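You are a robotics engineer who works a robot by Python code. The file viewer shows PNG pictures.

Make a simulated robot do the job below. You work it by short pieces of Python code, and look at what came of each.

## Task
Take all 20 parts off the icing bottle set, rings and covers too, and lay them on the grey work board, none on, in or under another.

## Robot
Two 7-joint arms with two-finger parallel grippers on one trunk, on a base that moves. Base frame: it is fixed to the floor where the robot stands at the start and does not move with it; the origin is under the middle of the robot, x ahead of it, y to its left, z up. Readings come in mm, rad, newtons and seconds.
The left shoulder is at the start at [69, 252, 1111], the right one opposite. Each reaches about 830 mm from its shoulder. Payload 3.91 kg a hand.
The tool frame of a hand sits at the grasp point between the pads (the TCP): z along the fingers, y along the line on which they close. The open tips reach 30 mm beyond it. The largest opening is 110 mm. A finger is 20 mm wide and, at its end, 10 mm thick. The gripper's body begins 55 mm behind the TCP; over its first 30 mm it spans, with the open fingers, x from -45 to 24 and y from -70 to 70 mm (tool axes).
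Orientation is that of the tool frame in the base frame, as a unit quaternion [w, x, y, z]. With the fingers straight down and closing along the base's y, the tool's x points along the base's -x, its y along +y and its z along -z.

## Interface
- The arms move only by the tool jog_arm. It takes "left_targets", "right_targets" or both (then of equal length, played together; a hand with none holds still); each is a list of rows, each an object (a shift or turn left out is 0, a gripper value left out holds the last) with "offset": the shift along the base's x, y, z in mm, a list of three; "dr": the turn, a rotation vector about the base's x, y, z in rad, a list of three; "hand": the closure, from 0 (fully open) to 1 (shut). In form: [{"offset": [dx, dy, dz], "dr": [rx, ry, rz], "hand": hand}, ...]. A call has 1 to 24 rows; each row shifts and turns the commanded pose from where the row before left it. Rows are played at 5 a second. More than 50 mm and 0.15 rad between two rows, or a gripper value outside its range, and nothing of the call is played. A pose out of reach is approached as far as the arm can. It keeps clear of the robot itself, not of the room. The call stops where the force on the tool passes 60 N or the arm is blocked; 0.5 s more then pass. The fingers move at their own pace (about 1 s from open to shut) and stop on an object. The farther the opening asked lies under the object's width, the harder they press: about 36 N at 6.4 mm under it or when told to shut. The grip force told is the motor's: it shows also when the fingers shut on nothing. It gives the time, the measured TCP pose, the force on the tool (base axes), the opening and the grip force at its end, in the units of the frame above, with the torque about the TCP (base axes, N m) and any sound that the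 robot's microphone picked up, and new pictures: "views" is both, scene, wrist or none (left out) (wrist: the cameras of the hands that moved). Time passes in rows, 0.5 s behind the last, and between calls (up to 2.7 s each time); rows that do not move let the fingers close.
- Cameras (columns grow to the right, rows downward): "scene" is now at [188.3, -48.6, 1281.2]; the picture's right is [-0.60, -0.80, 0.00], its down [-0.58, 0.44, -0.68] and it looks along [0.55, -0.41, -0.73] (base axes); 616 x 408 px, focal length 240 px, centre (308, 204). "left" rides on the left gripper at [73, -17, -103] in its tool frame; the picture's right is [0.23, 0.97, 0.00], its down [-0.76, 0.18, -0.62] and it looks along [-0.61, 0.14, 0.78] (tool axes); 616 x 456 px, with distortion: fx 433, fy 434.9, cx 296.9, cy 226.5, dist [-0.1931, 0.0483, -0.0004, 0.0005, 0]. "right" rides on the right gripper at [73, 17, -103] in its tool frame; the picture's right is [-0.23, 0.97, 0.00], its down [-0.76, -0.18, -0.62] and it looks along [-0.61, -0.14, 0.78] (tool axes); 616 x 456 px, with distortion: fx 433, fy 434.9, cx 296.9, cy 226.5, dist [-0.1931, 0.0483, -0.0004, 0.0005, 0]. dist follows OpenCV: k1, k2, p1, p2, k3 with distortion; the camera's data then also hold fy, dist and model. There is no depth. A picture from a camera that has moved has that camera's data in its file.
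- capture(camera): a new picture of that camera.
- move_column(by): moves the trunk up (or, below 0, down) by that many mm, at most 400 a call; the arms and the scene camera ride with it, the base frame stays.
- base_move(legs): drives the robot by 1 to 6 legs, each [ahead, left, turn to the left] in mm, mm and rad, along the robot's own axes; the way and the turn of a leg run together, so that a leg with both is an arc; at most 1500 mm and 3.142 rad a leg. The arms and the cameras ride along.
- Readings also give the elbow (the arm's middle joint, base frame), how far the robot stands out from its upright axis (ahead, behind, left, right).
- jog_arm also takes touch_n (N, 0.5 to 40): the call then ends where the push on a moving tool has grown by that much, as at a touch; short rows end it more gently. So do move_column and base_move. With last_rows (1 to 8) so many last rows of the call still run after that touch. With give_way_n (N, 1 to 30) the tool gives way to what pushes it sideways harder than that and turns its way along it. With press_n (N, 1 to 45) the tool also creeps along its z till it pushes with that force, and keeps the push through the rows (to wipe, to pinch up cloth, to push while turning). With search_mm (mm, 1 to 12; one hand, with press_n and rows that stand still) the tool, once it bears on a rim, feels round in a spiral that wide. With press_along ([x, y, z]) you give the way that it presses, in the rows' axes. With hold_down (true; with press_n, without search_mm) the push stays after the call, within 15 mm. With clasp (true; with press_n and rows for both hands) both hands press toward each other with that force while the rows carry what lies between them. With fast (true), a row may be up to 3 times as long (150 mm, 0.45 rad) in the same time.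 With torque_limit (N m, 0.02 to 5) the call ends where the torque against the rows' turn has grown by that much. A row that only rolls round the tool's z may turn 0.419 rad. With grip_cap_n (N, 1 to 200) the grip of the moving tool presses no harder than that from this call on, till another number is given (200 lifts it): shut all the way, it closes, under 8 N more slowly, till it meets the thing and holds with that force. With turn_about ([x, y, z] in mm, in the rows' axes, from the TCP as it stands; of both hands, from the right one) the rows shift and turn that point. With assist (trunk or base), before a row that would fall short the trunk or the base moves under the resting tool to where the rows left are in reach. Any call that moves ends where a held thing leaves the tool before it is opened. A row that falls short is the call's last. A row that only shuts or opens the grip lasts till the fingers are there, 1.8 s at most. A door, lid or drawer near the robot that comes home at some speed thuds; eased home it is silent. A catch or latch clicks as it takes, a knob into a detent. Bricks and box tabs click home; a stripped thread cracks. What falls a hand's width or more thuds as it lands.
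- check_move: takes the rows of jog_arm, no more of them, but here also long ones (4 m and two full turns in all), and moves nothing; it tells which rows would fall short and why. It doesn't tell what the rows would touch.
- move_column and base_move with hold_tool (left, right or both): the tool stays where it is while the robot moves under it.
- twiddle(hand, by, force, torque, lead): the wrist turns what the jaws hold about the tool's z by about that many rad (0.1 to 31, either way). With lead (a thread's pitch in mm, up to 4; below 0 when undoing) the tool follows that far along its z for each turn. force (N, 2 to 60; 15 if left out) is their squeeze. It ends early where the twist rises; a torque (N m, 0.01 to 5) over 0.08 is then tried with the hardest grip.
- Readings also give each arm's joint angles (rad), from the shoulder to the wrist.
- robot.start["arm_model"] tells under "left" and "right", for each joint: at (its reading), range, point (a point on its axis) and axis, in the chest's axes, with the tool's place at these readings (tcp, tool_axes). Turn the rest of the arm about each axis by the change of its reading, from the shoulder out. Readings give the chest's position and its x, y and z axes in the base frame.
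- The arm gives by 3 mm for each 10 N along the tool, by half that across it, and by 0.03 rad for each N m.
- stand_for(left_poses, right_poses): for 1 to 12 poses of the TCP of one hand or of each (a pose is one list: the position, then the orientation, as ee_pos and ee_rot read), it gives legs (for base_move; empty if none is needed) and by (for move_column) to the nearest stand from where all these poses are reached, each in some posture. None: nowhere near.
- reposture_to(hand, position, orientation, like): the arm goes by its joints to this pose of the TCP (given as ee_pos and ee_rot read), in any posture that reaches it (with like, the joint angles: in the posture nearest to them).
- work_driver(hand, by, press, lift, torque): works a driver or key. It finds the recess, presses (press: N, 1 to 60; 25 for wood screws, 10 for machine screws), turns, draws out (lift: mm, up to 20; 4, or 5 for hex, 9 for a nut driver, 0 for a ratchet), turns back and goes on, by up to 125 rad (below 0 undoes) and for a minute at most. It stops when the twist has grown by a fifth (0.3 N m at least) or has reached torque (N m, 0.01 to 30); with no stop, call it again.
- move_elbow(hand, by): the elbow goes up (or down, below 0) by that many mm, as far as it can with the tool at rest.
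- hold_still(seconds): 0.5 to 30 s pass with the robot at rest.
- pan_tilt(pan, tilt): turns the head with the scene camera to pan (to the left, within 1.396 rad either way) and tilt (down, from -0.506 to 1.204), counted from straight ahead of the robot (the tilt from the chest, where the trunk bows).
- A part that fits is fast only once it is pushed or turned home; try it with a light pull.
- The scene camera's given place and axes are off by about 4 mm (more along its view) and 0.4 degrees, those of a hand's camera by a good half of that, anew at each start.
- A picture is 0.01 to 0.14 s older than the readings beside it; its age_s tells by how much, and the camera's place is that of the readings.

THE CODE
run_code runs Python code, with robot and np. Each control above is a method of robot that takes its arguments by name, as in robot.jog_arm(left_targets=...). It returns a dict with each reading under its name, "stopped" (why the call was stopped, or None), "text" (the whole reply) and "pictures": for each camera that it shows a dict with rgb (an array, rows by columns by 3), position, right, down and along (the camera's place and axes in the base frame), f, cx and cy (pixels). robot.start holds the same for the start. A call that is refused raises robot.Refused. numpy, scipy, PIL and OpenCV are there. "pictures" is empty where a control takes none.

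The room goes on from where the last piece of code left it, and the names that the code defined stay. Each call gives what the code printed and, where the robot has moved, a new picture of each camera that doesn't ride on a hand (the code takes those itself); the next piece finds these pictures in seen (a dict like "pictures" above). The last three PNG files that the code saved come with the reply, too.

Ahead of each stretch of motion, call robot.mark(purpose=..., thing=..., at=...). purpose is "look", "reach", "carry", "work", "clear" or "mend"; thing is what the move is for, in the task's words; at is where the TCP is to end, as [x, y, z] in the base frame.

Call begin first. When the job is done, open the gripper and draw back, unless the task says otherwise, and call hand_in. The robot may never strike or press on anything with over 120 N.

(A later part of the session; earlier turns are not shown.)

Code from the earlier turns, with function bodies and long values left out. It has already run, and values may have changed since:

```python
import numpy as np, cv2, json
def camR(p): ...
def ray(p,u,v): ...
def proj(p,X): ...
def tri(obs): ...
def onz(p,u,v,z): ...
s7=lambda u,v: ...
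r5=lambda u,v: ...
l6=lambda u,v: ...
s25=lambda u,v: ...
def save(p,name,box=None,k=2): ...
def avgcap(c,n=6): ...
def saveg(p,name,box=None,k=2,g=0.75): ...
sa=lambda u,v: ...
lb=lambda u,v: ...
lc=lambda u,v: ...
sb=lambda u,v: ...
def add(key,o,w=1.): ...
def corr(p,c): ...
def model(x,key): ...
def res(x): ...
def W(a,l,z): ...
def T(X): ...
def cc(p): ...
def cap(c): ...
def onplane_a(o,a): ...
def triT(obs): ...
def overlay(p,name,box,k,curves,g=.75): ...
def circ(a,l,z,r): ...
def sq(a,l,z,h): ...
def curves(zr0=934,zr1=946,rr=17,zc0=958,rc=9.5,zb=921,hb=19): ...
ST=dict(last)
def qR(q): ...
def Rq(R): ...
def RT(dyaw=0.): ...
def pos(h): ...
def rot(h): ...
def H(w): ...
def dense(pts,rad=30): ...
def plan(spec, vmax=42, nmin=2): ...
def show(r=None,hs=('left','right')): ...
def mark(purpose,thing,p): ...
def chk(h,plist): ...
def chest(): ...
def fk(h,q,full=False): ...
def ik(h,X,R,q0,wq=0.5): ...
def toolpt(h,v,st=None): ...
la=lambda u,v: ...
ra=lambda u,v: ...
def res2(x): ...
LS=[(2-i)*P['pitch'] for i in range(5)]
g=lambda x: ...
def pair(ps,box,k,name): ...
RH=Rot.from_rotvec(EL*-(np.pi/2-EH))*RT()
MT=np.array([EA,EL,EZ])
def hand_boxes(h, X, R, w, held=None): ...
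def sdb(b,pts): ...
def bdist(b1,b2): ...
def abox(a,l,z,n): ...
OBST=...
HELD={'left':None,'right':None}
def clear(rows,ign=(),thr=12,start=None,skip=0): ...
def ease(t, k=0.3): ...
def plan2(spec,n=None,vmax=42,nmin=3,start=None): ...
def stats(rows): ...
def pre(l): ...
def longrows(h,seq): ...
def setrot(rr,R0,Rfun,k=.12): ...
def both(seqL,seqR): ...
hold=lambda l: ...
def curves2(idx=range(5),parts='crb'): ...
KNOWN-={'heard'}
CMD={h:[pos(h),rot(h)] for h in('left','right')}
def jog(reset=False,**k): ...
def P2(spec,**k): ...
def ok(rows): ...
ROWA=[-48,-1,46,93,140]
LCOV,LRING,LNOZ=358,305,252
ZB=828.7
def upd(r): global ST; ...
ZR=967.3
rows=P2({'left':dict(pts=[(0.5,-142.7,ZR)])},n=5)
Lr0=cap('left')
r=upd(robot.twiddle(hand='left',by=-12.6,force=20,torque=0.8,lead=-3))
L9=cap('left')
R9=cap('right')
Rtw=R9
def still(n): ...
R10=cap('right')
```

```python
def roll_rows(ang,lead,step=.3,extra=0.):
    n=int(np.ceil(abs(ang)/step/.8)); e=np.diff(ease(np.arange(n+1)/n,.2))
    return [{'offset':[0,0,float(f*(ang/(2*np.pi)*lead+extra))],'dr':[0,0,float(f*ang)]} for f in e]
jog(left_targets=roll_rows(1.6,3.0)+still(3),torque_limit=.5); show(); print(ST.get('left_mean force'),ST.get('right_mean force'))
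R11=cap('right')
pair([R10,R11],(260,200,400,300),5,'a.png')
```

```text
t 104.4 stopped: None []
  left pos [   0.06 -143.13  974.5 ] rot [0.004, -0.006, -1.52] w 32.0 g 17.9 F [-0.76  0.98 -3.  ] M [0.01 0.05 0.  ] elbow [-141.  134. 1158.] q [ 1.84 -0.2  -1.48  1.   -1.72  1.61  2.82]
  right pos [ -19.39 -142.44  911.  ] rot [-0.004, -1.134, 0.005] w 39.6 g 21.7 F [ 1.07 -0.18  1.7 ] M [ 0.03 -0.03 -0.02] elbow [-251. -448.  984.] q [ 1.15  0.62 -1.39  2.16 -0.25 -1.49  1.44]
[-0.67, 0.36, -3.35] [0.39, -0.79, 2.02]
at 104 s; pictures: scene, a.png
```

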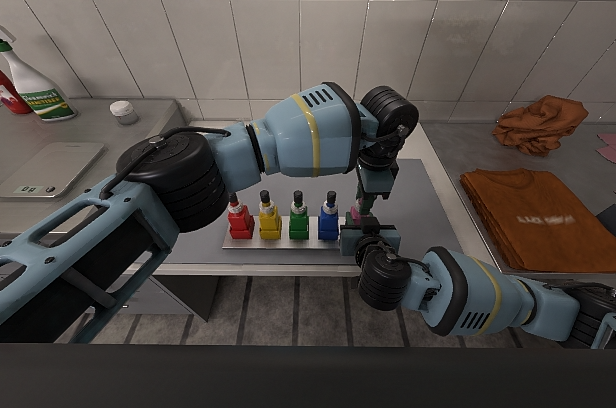

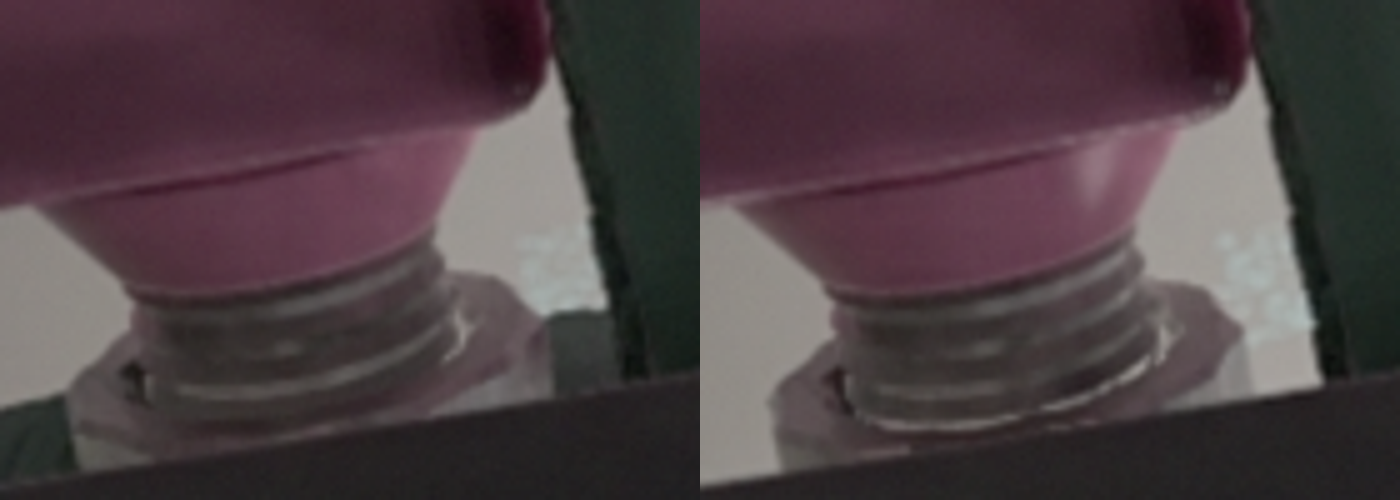

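```python
PITCH=2.5
def back_rows(ang,dz=0.):
    n=int(np.ceil(abs(ang)/.41/.85)); e=np.diff(ease(np.arange(n+1)/n,.15))
    return [{'offset':[0,0,float(f*dz)],'dr':[0,0,float(-f*ang)]} for f in e]
jog(left_targets=[{'hand':H(42)}]+back_rows(5.6,-1.5)+[{'hand':1.0}]); show(hs=['left'])
turned=12.6+1.6
for k,ang in enumerate([1.9,1.8,1.9]):
    jog(left_targets=roll_rows(ang,PITCH,extra=1.5 if k==0 else 0)+still(3),torque_limit=.5); turned+=ang
    show(hs=['left']); fz=ST['left_mean force'][2]; print(round(turned/2/np.pi,2),'turns',ST.get('left_mean force'),ST.get('right_mean force'))
    if fz>-1.0 or ST['stopped']: break
R12=cap('right'); pair([R11,R12],(260,200,400,300),5,'a.png'); overlay(cap('left'),'b.png',(0,0,616,456),2,[])
```

```text
t 109.7 stopped: None []
  left pos [  -0.18 -143.35  974.4 ] rot [0.006, -0.007, -0.833] w 31.6 g 21.0 F [-0.43 -0.52 -0.5 ] M [-0.03  0.01  0.02] elbow [-140.  133. 1170.] q [ 1.9  -0.2  -1.58  1.   -1.61  1.54 -2.77]
t 112.0 stopped: None []
  left pos [   0.17 -143.63  974.9 ] rot [0.01, 0.004, 1.072] w 31.6 g 20.9 F [-0.97 -0.54 -3.  ] M [0.03 0.   0.  ] elbow [-143.  127. 1170.] q [ 1.9  -0.21 -1.57  0.98 -1.61  1.56 -0.88]
2.56 turns [-0.29, 0.53, -2.64] [0.5, -0.34, 1.65]
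t 114.3 stopped: None []
  left pos [   0.3  -141.71  975.2 ] rot [0.006, 0.013, 2.868] w 31.6 g 21.3 F [ 0.67 -0.03 -2.7 ] M [-0.03  0.03  0.  ] elbow [-137.  136. 1164.] q [ 1.87 -0.2  -1.52  1.   -1.66  1.58  0.92]
2.85 turns [-0.6, 0.09, -2.91] [0.3, -0.13, 1.69]
t 116.6 stopped: None []
  left pos [  -0.11 -143.75  976.1 ] rot [0.006, -0.006, -1.515] w 31.5 g 21.0 F [-0.09 -1.03  0.9 ] M [-0.05  0.01  0.  ] elbow [-141.  133. 1159.] q [ 1.86 -0.21 -1.49  1.   -1.7   1.61  2.82]
3.15 turns [0.09, 0.43, 0.34] [-0.1, -0.1, 0.08]
at 117 s; pictures: scene, a.png, b.png
```

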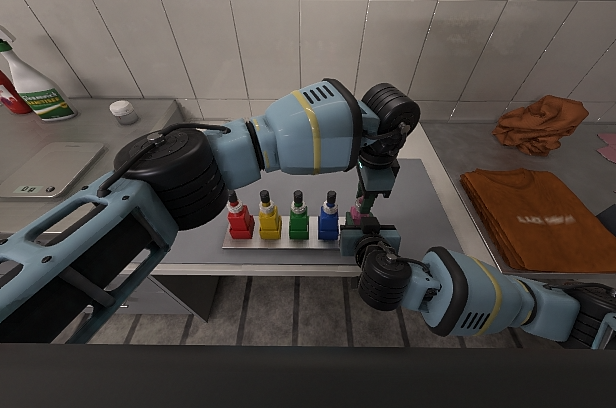

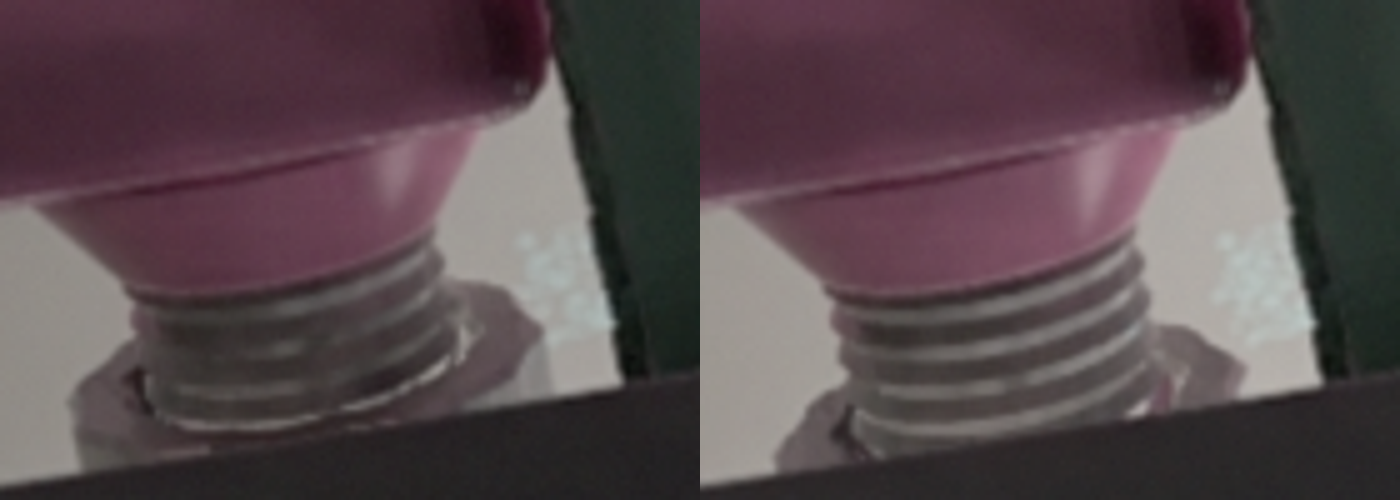

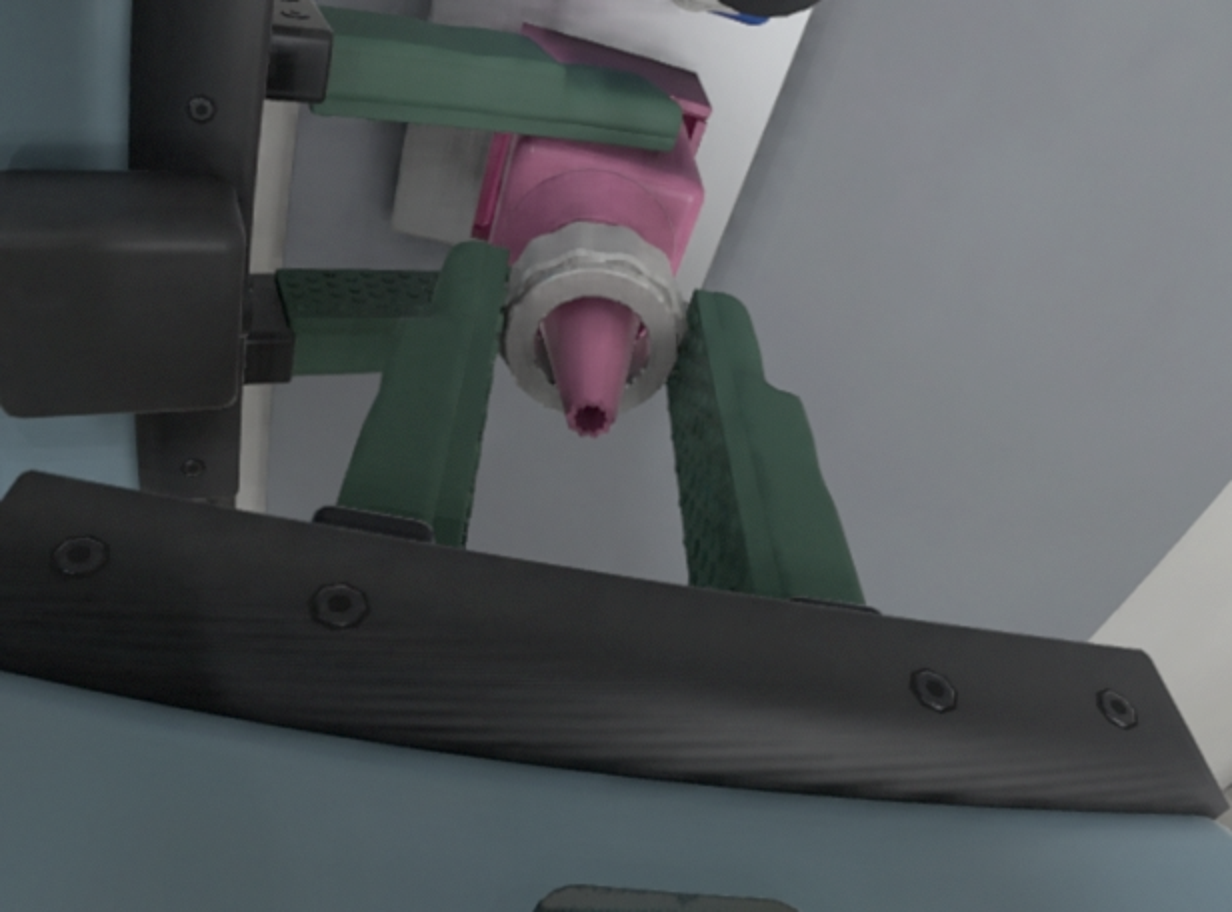

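```python
RING_OFF=976.1-943.2
mark('carry','ring of the pink bottle',(ROWA[4],LRING,ZB+RING_OFF))
c=T(CMD['left'][0])
rows=P2({'left':dict(pts=[(c[0],c[1],1022)],R=RT(4.77))},n=6); stats(rows)
jog(**rows); show()
overlay(cap('left'),'a.png',(150,0,450,250),4,[]); overlay(cap('right'),'b.png',(200,150,450,320),4,[]);overlay(cap('scene'),'c.png',(300,150,420,260),7,[])
```

```text
left_targets 6 step 11.4 turn 0.002
t 118.1 stopped: None []
  left pos [  -0.11 -142.01 1024.4 ] rot [0.0, 0.0, -1.52] w 31.5 g 21.2 F [ 0.36 -0.06 -0.6 ] M [ 0.03 -0.01  0.01] elbow [-140.  133. 1183.] q [ 1.93 -0.21 -1.44  0.99 -1.66  1.67  2.82]
  right pos [ -18.31 -142.4   911.3 ] rot [-0.004, -1.136, 0.005] w 39.6 g 21.6 F [-0.6  -0.37  0.  ] M [ 0.03 -0.04 -0.03] elbow [-254. -446.  985.] q [ 1.16  0.62 -1.39  2.16 -0.25 -1.49  1.44]
at 118 s; pictures: scene, a.png, b.png, c.png
```

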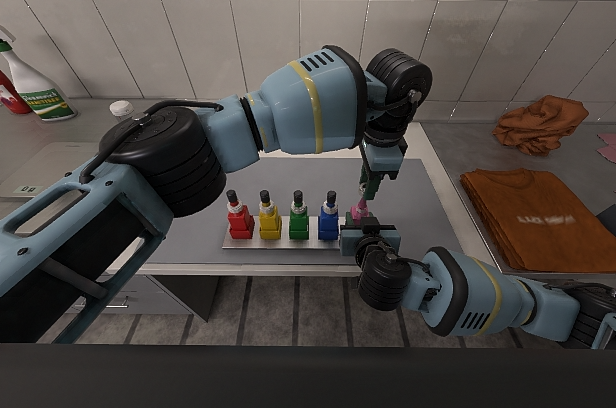

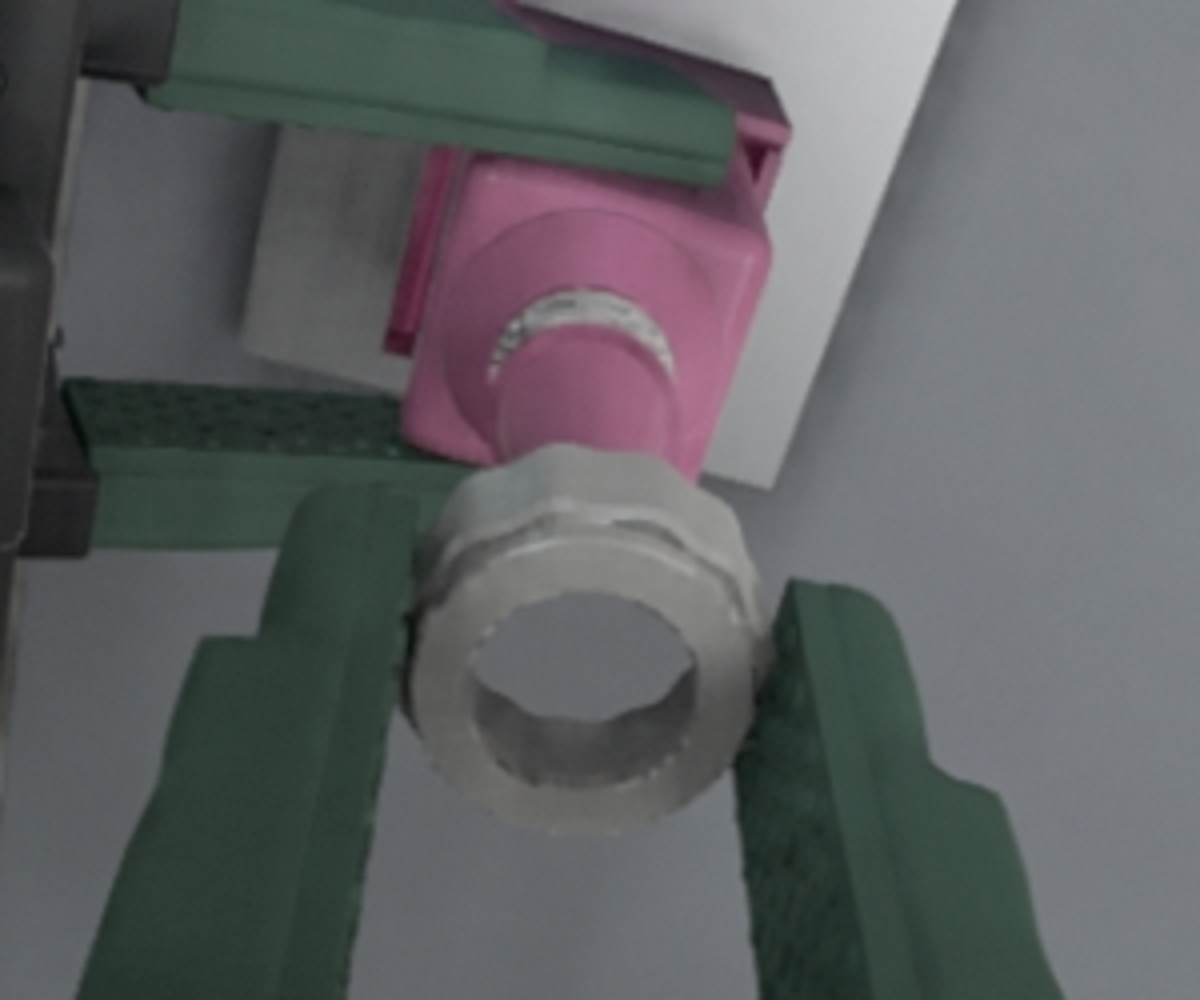

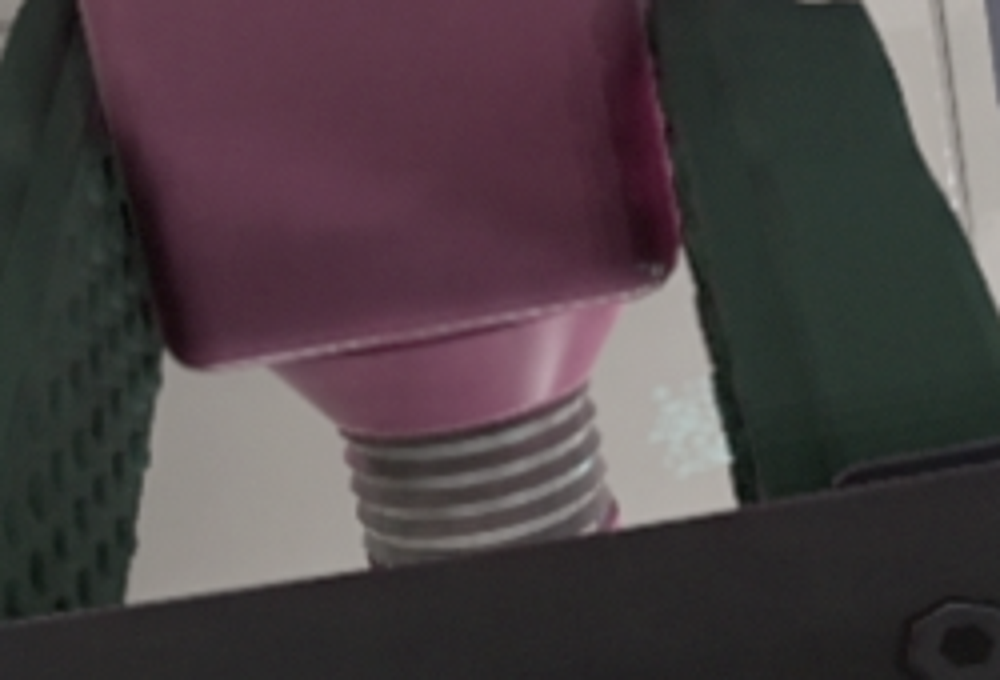

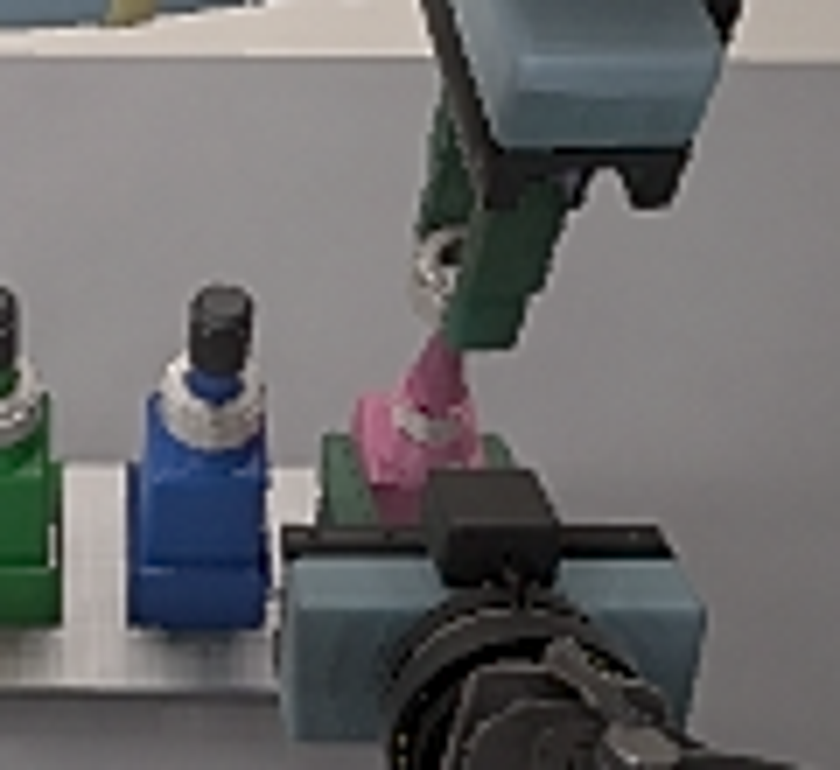

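```python
del OBST['ring pink']; OBST['neck pink']=abox((-12,12),(LS[4]-12,LS[4]+12),(920,947),'neck pink')
HELD['left']=(np.array([0,0,26.5]),np.eye(3),np.array([16,16,6.5]))
rows=P2({'left':dict(pts=[(15,LS[4]+45,1040),(90,190,1035),(ROWA[4],LRING,960),(ROWA[4],LRING,867)],rad=[25,90,60],rots=[(RT(np.pi),.15,.9)])},vmax=44)
stats(rows); clear(rows,thr=15)
if ok(rows):
    jog(**rows); show(hs=['left'])
    jog(left_targets=[{'offset':[0,0,-1.5]} for _ in range(7)],touch_n=2.5); show(hs=['left'])
    overlay(cap('left'),'a.png',(0,0,616,456),2,[]); overlay(cap('scene'),'b.png',(100,120,420,300),4,[])
```

```text
left_targets 21 step 42.7 turn 0.136
   near ('left', 'held', 'table') (7.0, 20)
   near ('left', 'held', 'nozzle pink') (9.0, 0)
   near ('left', 'tip', 'table') (10.0, 20)
   near ('left', 'finger', 'laid cover pink') (11.1, 20)
   near ('left', 'tip', 'nozzle pink') (13.8, 0)
t 122.6 stopped: None []
  left pos [139.54 305.11 867.8 ] rot [0.002, 0.004, -3.14] w 31.5 g 21.1 F [-0.41 -0.07  0.1 ] M [0.01 0.01 0.01] elbow [-161.  357. 1116.] q [ 1.7   0.48 -1.47  0.75 -1.71  1.4   0.27]
t 124.3 stopped: stopped in row 6 (left hand): the force on the tool changed by as much as was asked; the commanded pose now lies on the row's line, as far along as the tool got []
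  left pos [139.59 305.25 861.6 ] rot [0.003, 0.001, -3.14] w 31.5 g 21.1 F [0.77 0.23 0.4 ] M [-0.05 -0.01  0.  ] elbow [-161.  354. 1111.] q [ 1.69  0.47 -1.47  0.74 -1.71  1.39  0.27]
at 124 s; pictures: scene, a.png, b.png
```

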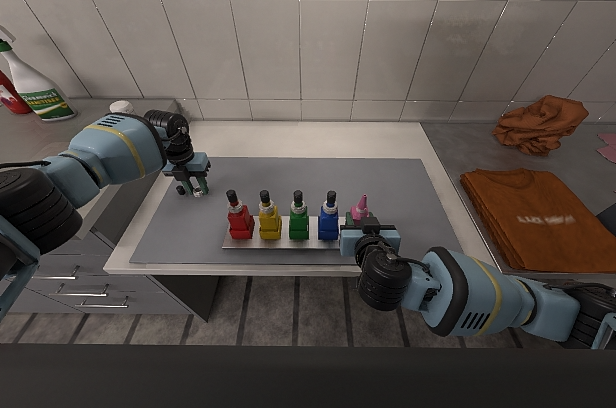

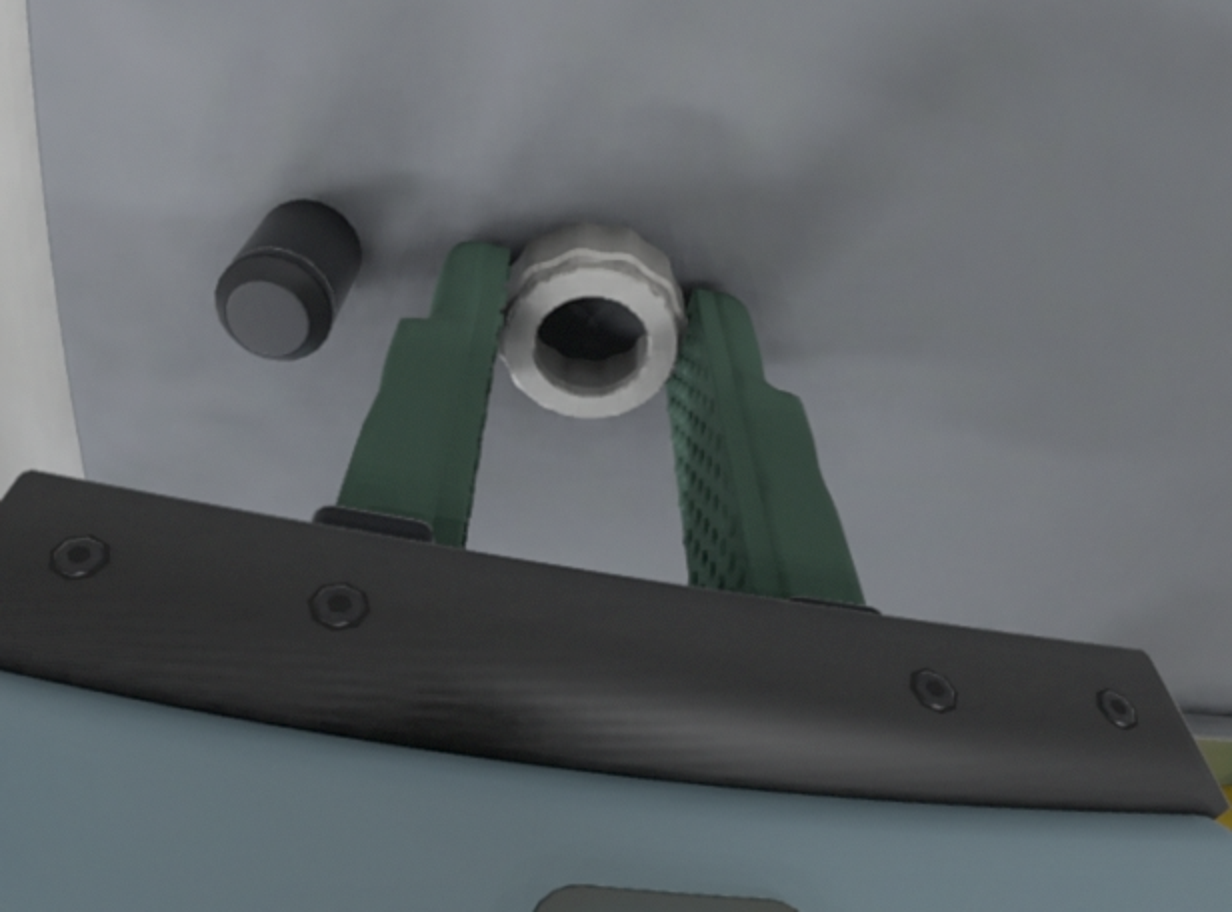

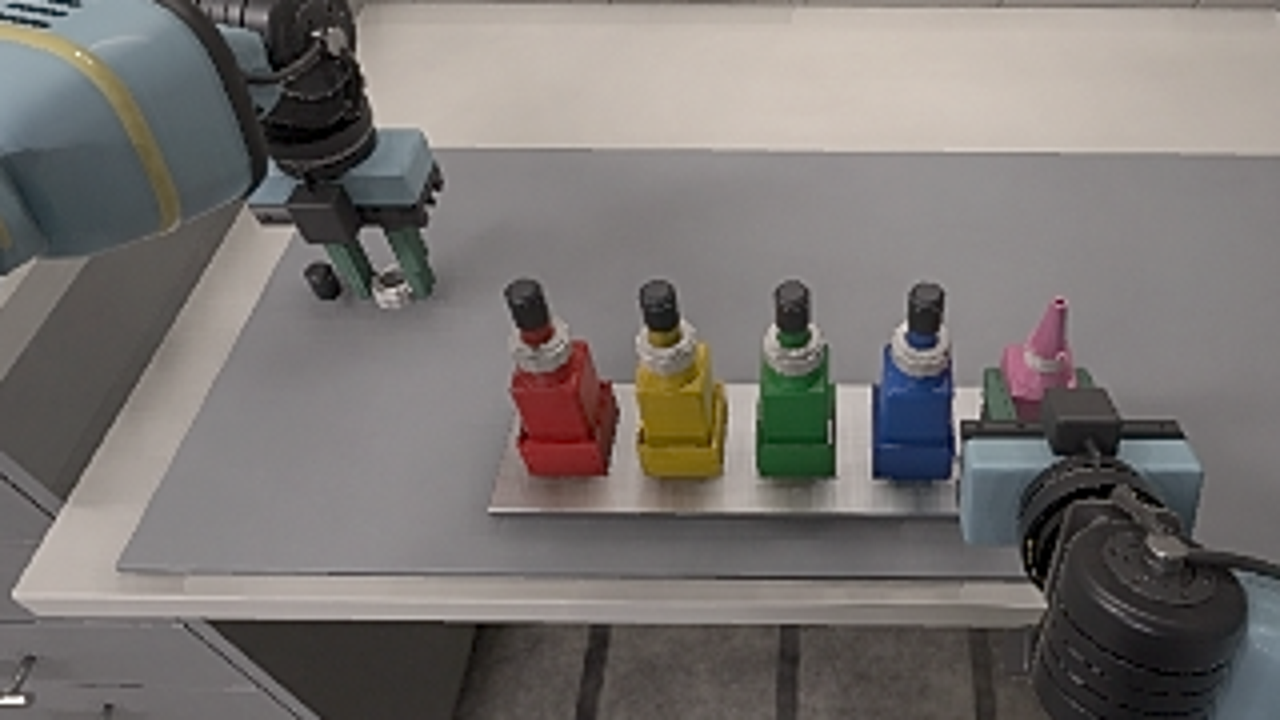

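```python
HELD['left']=None
OBST['laid ring pink']=abox((140-17,140+17),(LRING-17,LRING+17),(ZB,ZB+13),'laid ring pink')
mark('clear','ring of the pink bottle',(ROWA[4],LRING,861.6))
jog(left_targets=[{'hand':H(42)}])
rows=P2({'left':dict(pts=[(ROWA[4],LRING,960),(90,190,1035),(0,LS[4]+1,1045),(0,LS[4]+1,1012)],rad=[60,90,30],rots=[(RT(1.57),.15,.9)],w=34,wat=.3)},vmax=45)
stats(rows); clear(rows,thr=12,skip=2)
if ok(rows):
    mark('reach','nozzle of the pink bottle',(0,LS[4],978))
    jog(**rows); show()
    L9=cap('left'); l=LS[4]+1
    overlay(L9,'a.png',(180,30,420,230),5,[(circ(0,l,945,11),(0,255,255)),(circ(0,l,934,11),(255,255,0)),(circ(0,l,980,3.5),(0,255,0))]); overlay(cap('scene'),'b.png',(100,120,420,300),4,[])
```

```text
left_targets 21 step 44.6 turn 0.131
   near ('left', 'tip', 'nozzle pink') (8.9, 20)
   near ('left', 'tip', 'laid ring pink') (11.7, 2)
t 129.5 stopped: None []
  left pos [  -0.49 -143.38 1012.5 ] rot [-0.001, -0.005, 1.571] w 33.5 g 0.1 F [-0.93  0.13 -0.2 ] M [ 0.02 -0.02  0.01] elbow [-141.  132. 1184.] q [ 1.93 -0.21 -1.48  1.   -1.64  1.65 -0.37]
  right pos [ -18.31 -142.4   911.3 ] rot [0.0, -1.135, 0.007] w 39.6 g 21.1 F [-0.88  0.27  0.7 ] M [ 0.01 -0.04  0.02] elbow [-254. -446.  985.] q [ 1.16  0.62 -1.39  2.16 -0.25 -1.49  1.44]
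at 130 s; pictures: scene, a.png, b.png
```

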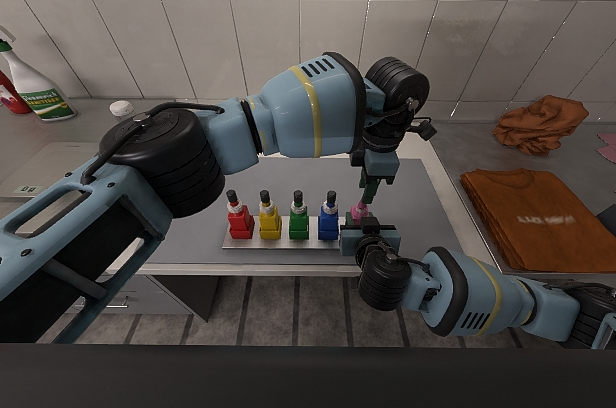

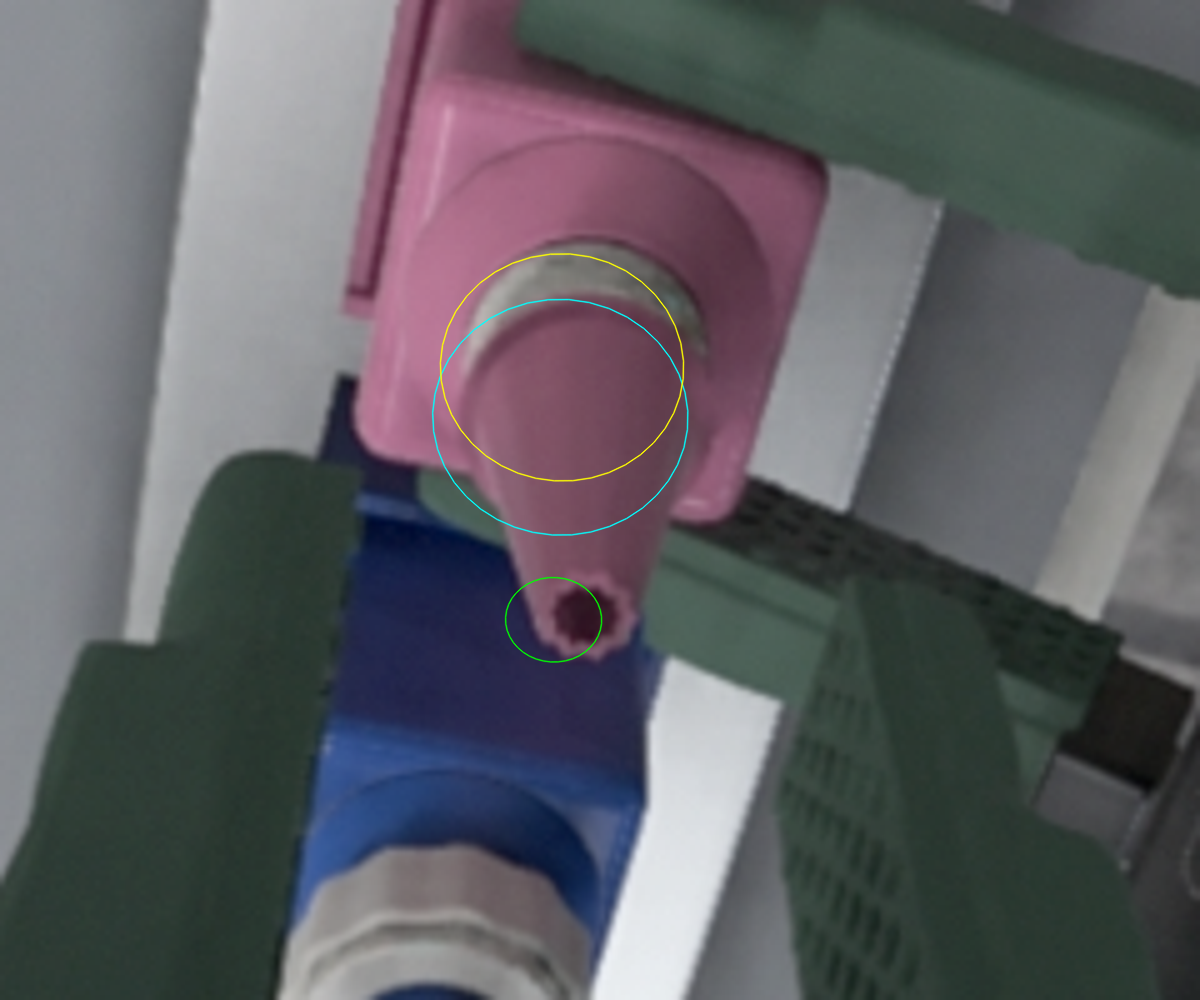

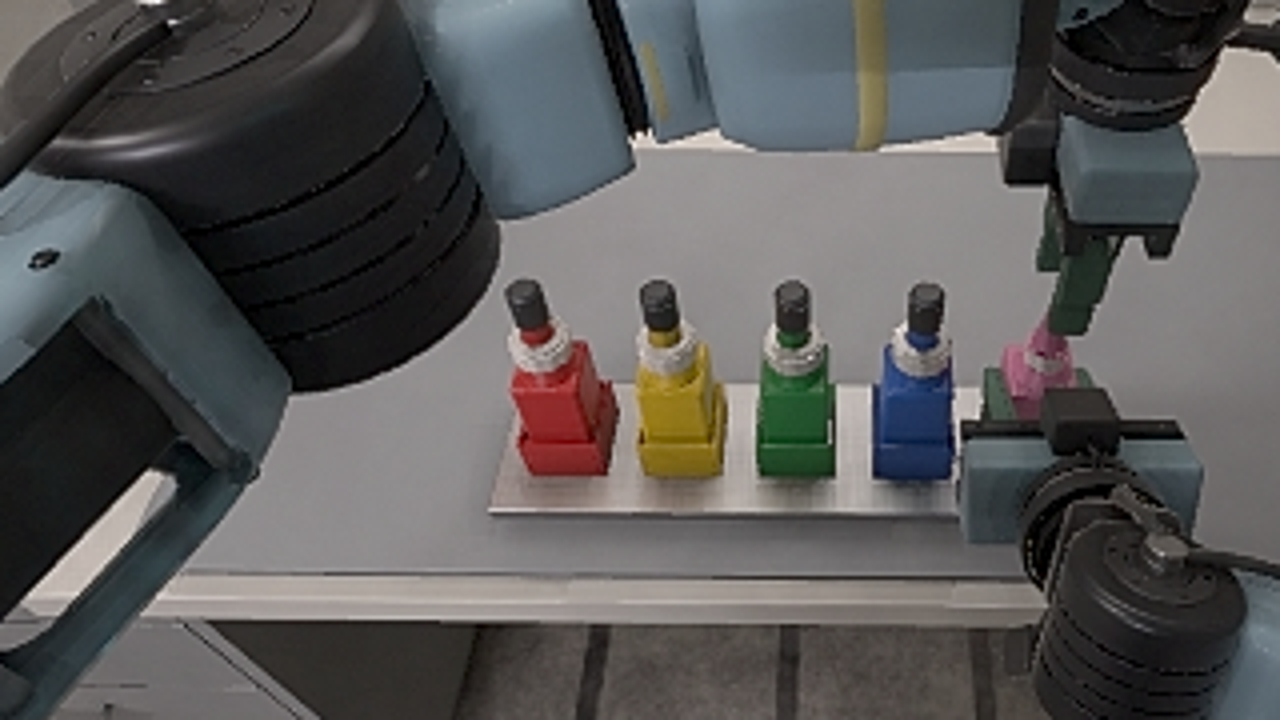

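```python
tip=T(onz(cc(L9),180+586/5,30+615/5,980)); print(tip)
ZN=977.5
rows=P2({'left':dict(pts=[(tip[0],tip[1],ZN)],R=RT(1.57))},n=4)
jog(**rows); show(hs=['left'])
jog(left_targets=[{'hand':1.0}],grip_cap_n=12); show(hs=['left'])
Ln0=cap('left'); zn0=pos('left')[2]
mark('carry','nozzle of the pink bottle',(ROWA[4],LNOZ,862))
jog(left_targets=[{'offset':[0,0,v]} for v in(2,4,6,7,6,3)]); show()
Ln1=cap('left'); pair([Ln0,Ln1],(220,40,380,260),4,'a.png'); overlay(cap('right'),'b.png',(200,150,450,320),4,[]);overlay(cap('scene'),'c.png',(300,150,420,260),7,[])
```

```text
[  -2.24 -143.55  980.  ]
t 130.7 stopped: None []
  left pos [  -2.76 -142.96  976.  ] rot [-0.001, -0.005, 1.571] w 33.5 g 0.1 F [-0.67  0.03  0.  ] M [-0.03  0.01  0.01] elbow [-142.  132. 1162.] q [ 1.87 -0.2  -1.51  1.01 -1.68  1.59 -0.36]
t 132.3 stopped: None []
  left pos [  -1.45 -143.69  978.2 ] rot [-0.001, -0.005, 1.574] w 17.3 g 10.2 F [ 2.47  0.11 -0.2 ] M [-0.04 -0.11  0.01] elbow [-142.  134. 1160.] q [ 1.87 -0.2  -1.51  1.01 -1.68  1.59 -0.36]
t 134.0 stopped: None []
  left pos [  -2.38 -142.57 1005.2 ] rot [0.003, -0.002, 1.574] w 17.3 g 10.0 F [-0.33 -0.25 -0.1 ] M [-0.05 -0.02  0.03] elbow [-140.  131. 1180.] q [ 1.92 -0.2  -1.48  1.01 -1.65  1.64 -0.36]
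  right pos [ -19.62 -142.65  912.6 ] rot [-0.004, -1.136, 0.005] w 39.6 g 21.5 F [0.52 0.56 0.1 ] M [-0.01 -0.   -0.02] elbow [-254. -446.  985.] q [ 1.16  0.62 -1.39  2.16 -0.25 -1.49  1.44]
at 134 s; pictures: scene, a.png, b.png, c.png
```

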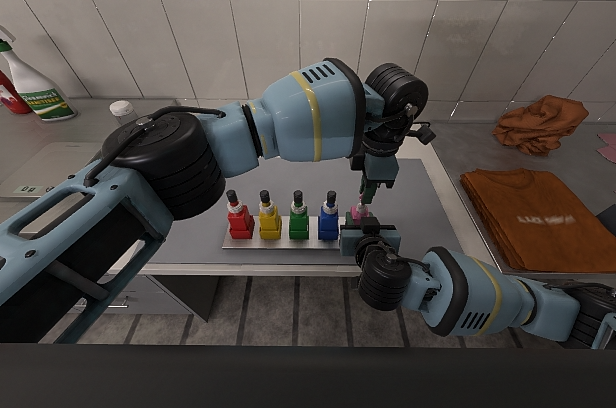

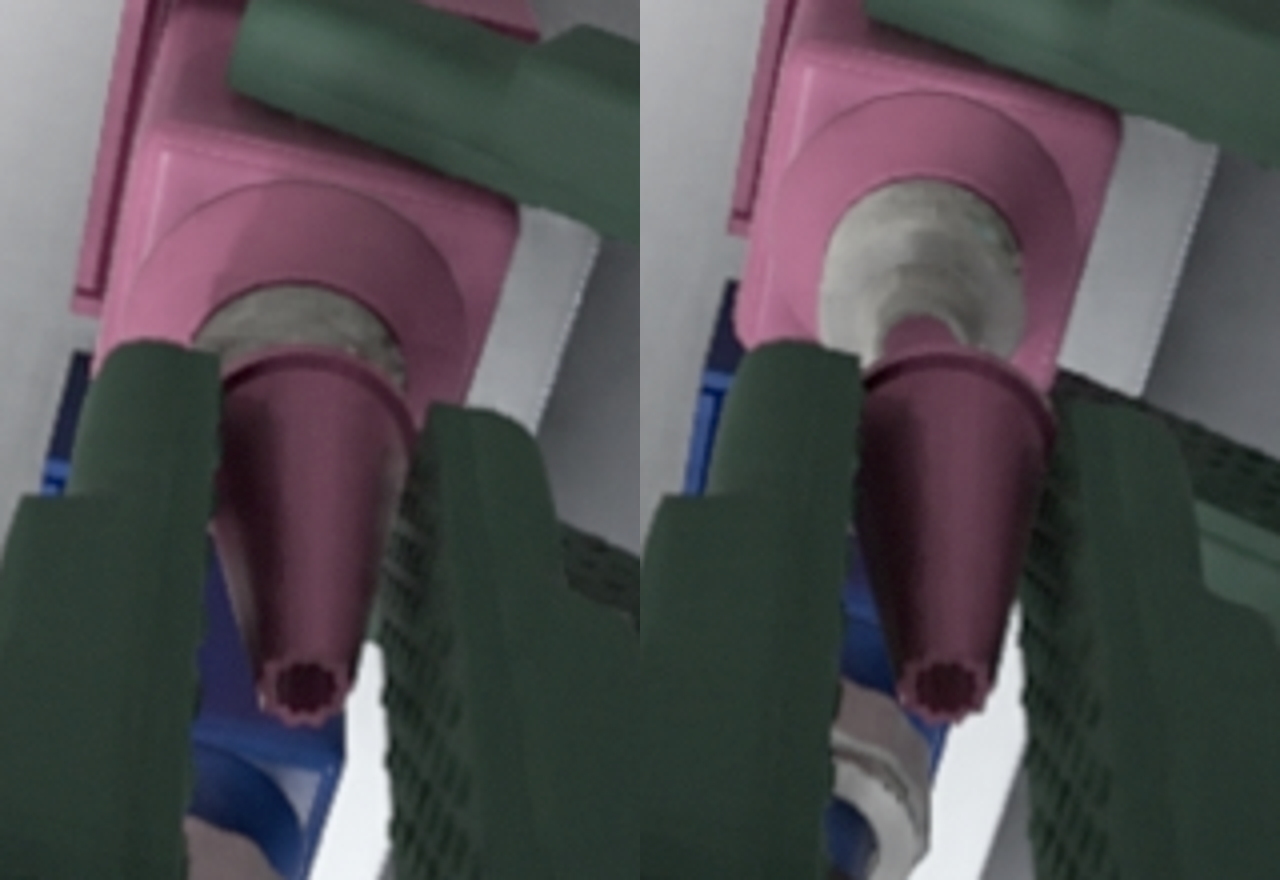

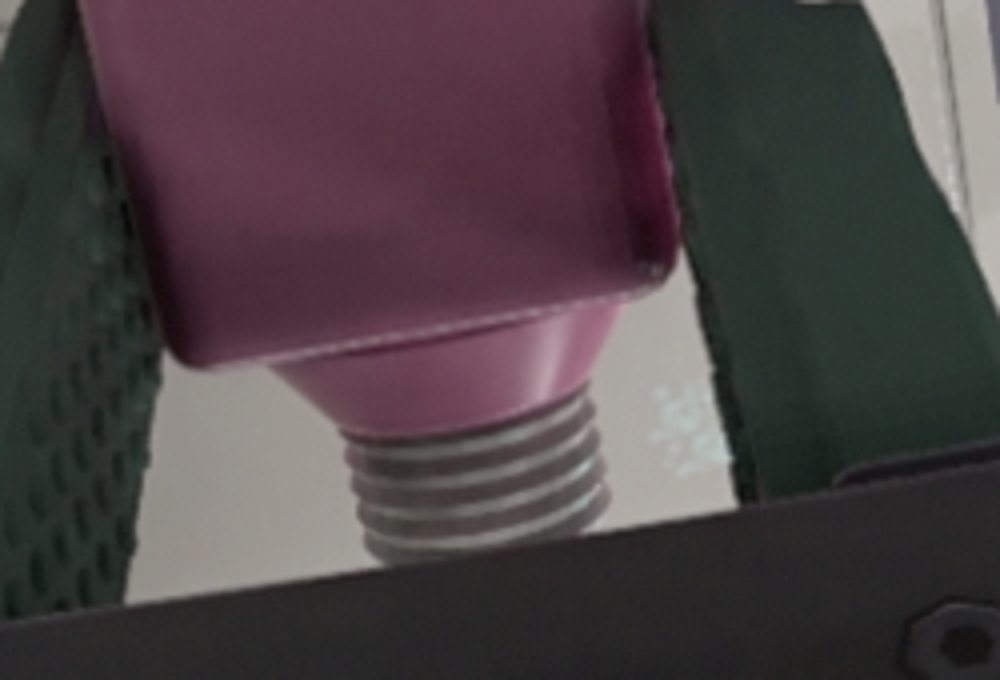

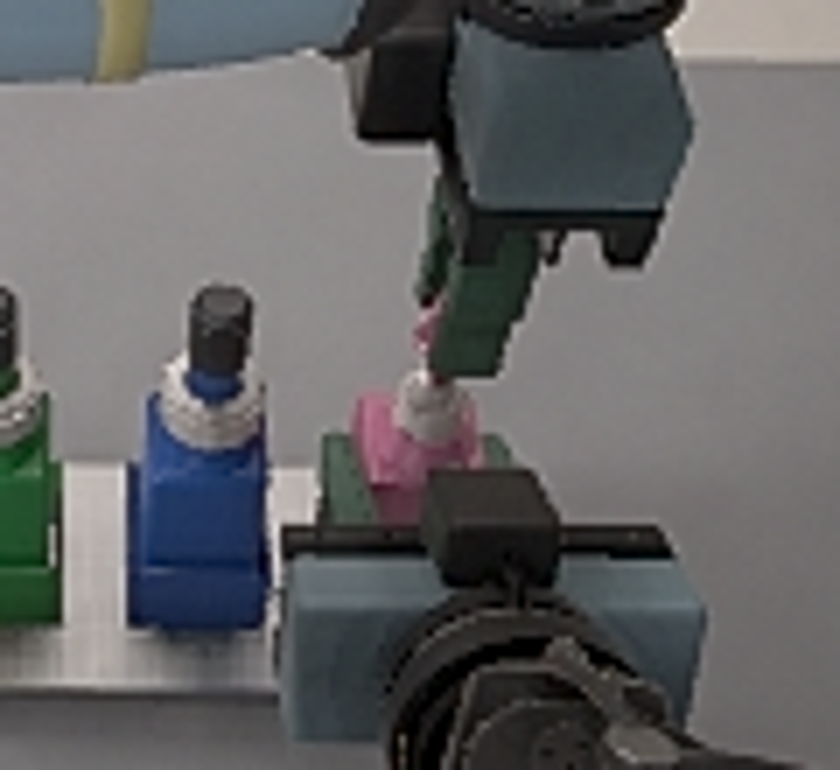

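```python
for k in('nozzle pink','neck pink','bottle pink'): OBST.pop(k,None)
def held_bottle():
    Rm=MT@RH.as_matrix(); return (Rm.T@np.array([19.5,0,-13.]),Rm,np.array([20,20,58.5]))
HELD['left']=(np.array([0,0,15.]),np.eye(3),np.array([11,11,18.])); HELD['right']=held_bottle()
BSPOT={4:(140,-345),3:(140,-265),2:(65,-345),1:(65,-265),0:(-10,-305)}
cl=T(CMD['left'][0]); cr=T(CMD['right'][0]); print(cl,cr)
ba,bl=BSPOT[4]
rows=P2({'left':dict(pts=[(cl[0],cl[1]+2,1042),(90,170,1035),(ROWA[4],LNOZ,960),(ROWA[4],LNOZ,867)],rad=[25,90,60],rots=[(RT(.25),.15,.9)]),
         'right':dict(pts=[(cr[0],cr[1],cr[2]+65),(cr[0]+25,-270,cr[2]+65),(ba-19.5,bl,cr[2]+45),(ba-19.5,bl,cr[2]-5)],rad=[22,70,35],R=RH,tspan=(.2,1))},n=24)
stats(rows); clear(rows,thr=12,ign=('plate',))
print(ok(rows))
```

```text
[  -2.39 -143.13 1005.1 ] [ -18.92 -142.02  911.5 ]
left_targets 24 step 36.1 turn 0.098
right_targets 24 step 29.1 turn 0.0
   near ('right', 'held', 'socket pink') (-19.2, 6)
   near ('left', 'held', 'table') (5.4, 23)
   near ('right', 'held', 'table') (7.4, 23)
   near ('left', 'tip', 'table') (8.4, 23)
True
at 134 s; pictures: scene
```

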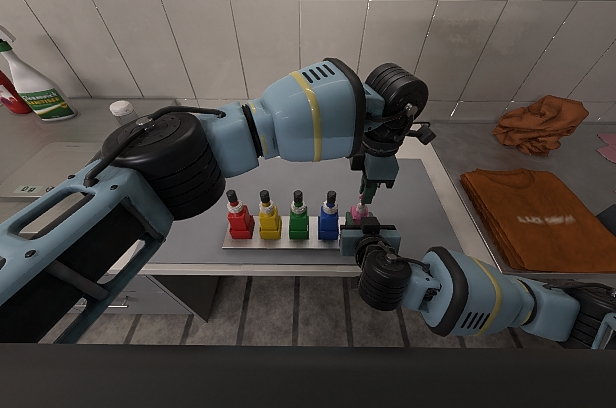

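```python
rows=P2({'left':dict(pts=[(cl[0],cl[1]+2,1042),(90,170,1035),(ROWA[4],LNOZ,960),(ROWA[4],LNOZ,867)],rad=[25,90,60],rots=[(RT(.25),.15,.9)]),
         'right':dict(pts=[(cr[0],cr[1],cr[2]+75),(cr[0]+25,-270,cr[2]+70),(ba-19.5,bl,cr[2]+45),(ba-19.5,bl,cr[2]-5)],rad=[25,70,35],R=RH,tspan=(.15,1))},n=24)
print(np.cumsum([MT@np.array(r['offset']) for r in rows['right_targets']],0)[3:13].round(1))
clear(rows,thr=12,ign=('plate','socket pink'))
if ok(rows):
    mark('carry','pink bottle and its nozzle',(ba-19.5,bl,900.4))
    jog(**rows); show()
    overlay(cap('left'),'a.png',(0,0,616,456),2,[]); overlay(cap('right'),'b.png',(0,0,616,456),2,[])
```

```text
[[  0.    0.    0.3]
 [  0.    0.    4.2]
 [  0.    0.   12.4]
 [  0.    0.   24.6]
 [  0.   -0.   40.5]
 [  0.2  -1.2  59.8]
 [  3.3 -16.7  73.5]
 [  8.  -40.9  73.4]
 [ 13.1 -66.8  72.4]
 [ 21.2 -93.2  70.7]]
   near ('left', 'held', 'table') (5.4, 23)
   near ('right', 'held', 'table') (7.4, 23)
   near ('left', 'tip', 'table') (8.4, 23)
t 139.1 stopped: None []
  left pos [140.1  252.44 867.8 ] rot [0.003, -0.004, 0.248] w 17.3 g 10.0 F [-1.31 -0.25 -0.3 ] M [ 0.   -0.01  0.02] elbow [-151.  339. 1115.] q [ 1.71  0.41 -1.51  0.79 -1.7   1.4  -2.51]
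  right pos [ 121.02 -346.37  906.8 ] rot [0.004, -1.135, 0.001] w 39.6 g 21.6 F [-0.08  0.18 -1.6 ] M [ 0.03  0.05 -0.03] elbow [-291. -531. 1049.] q [ 1.2   0.96 -1.18  1.74  0.02 -0.75  1.33]
at 139 s; pictures: scene, a.png, b.png
```

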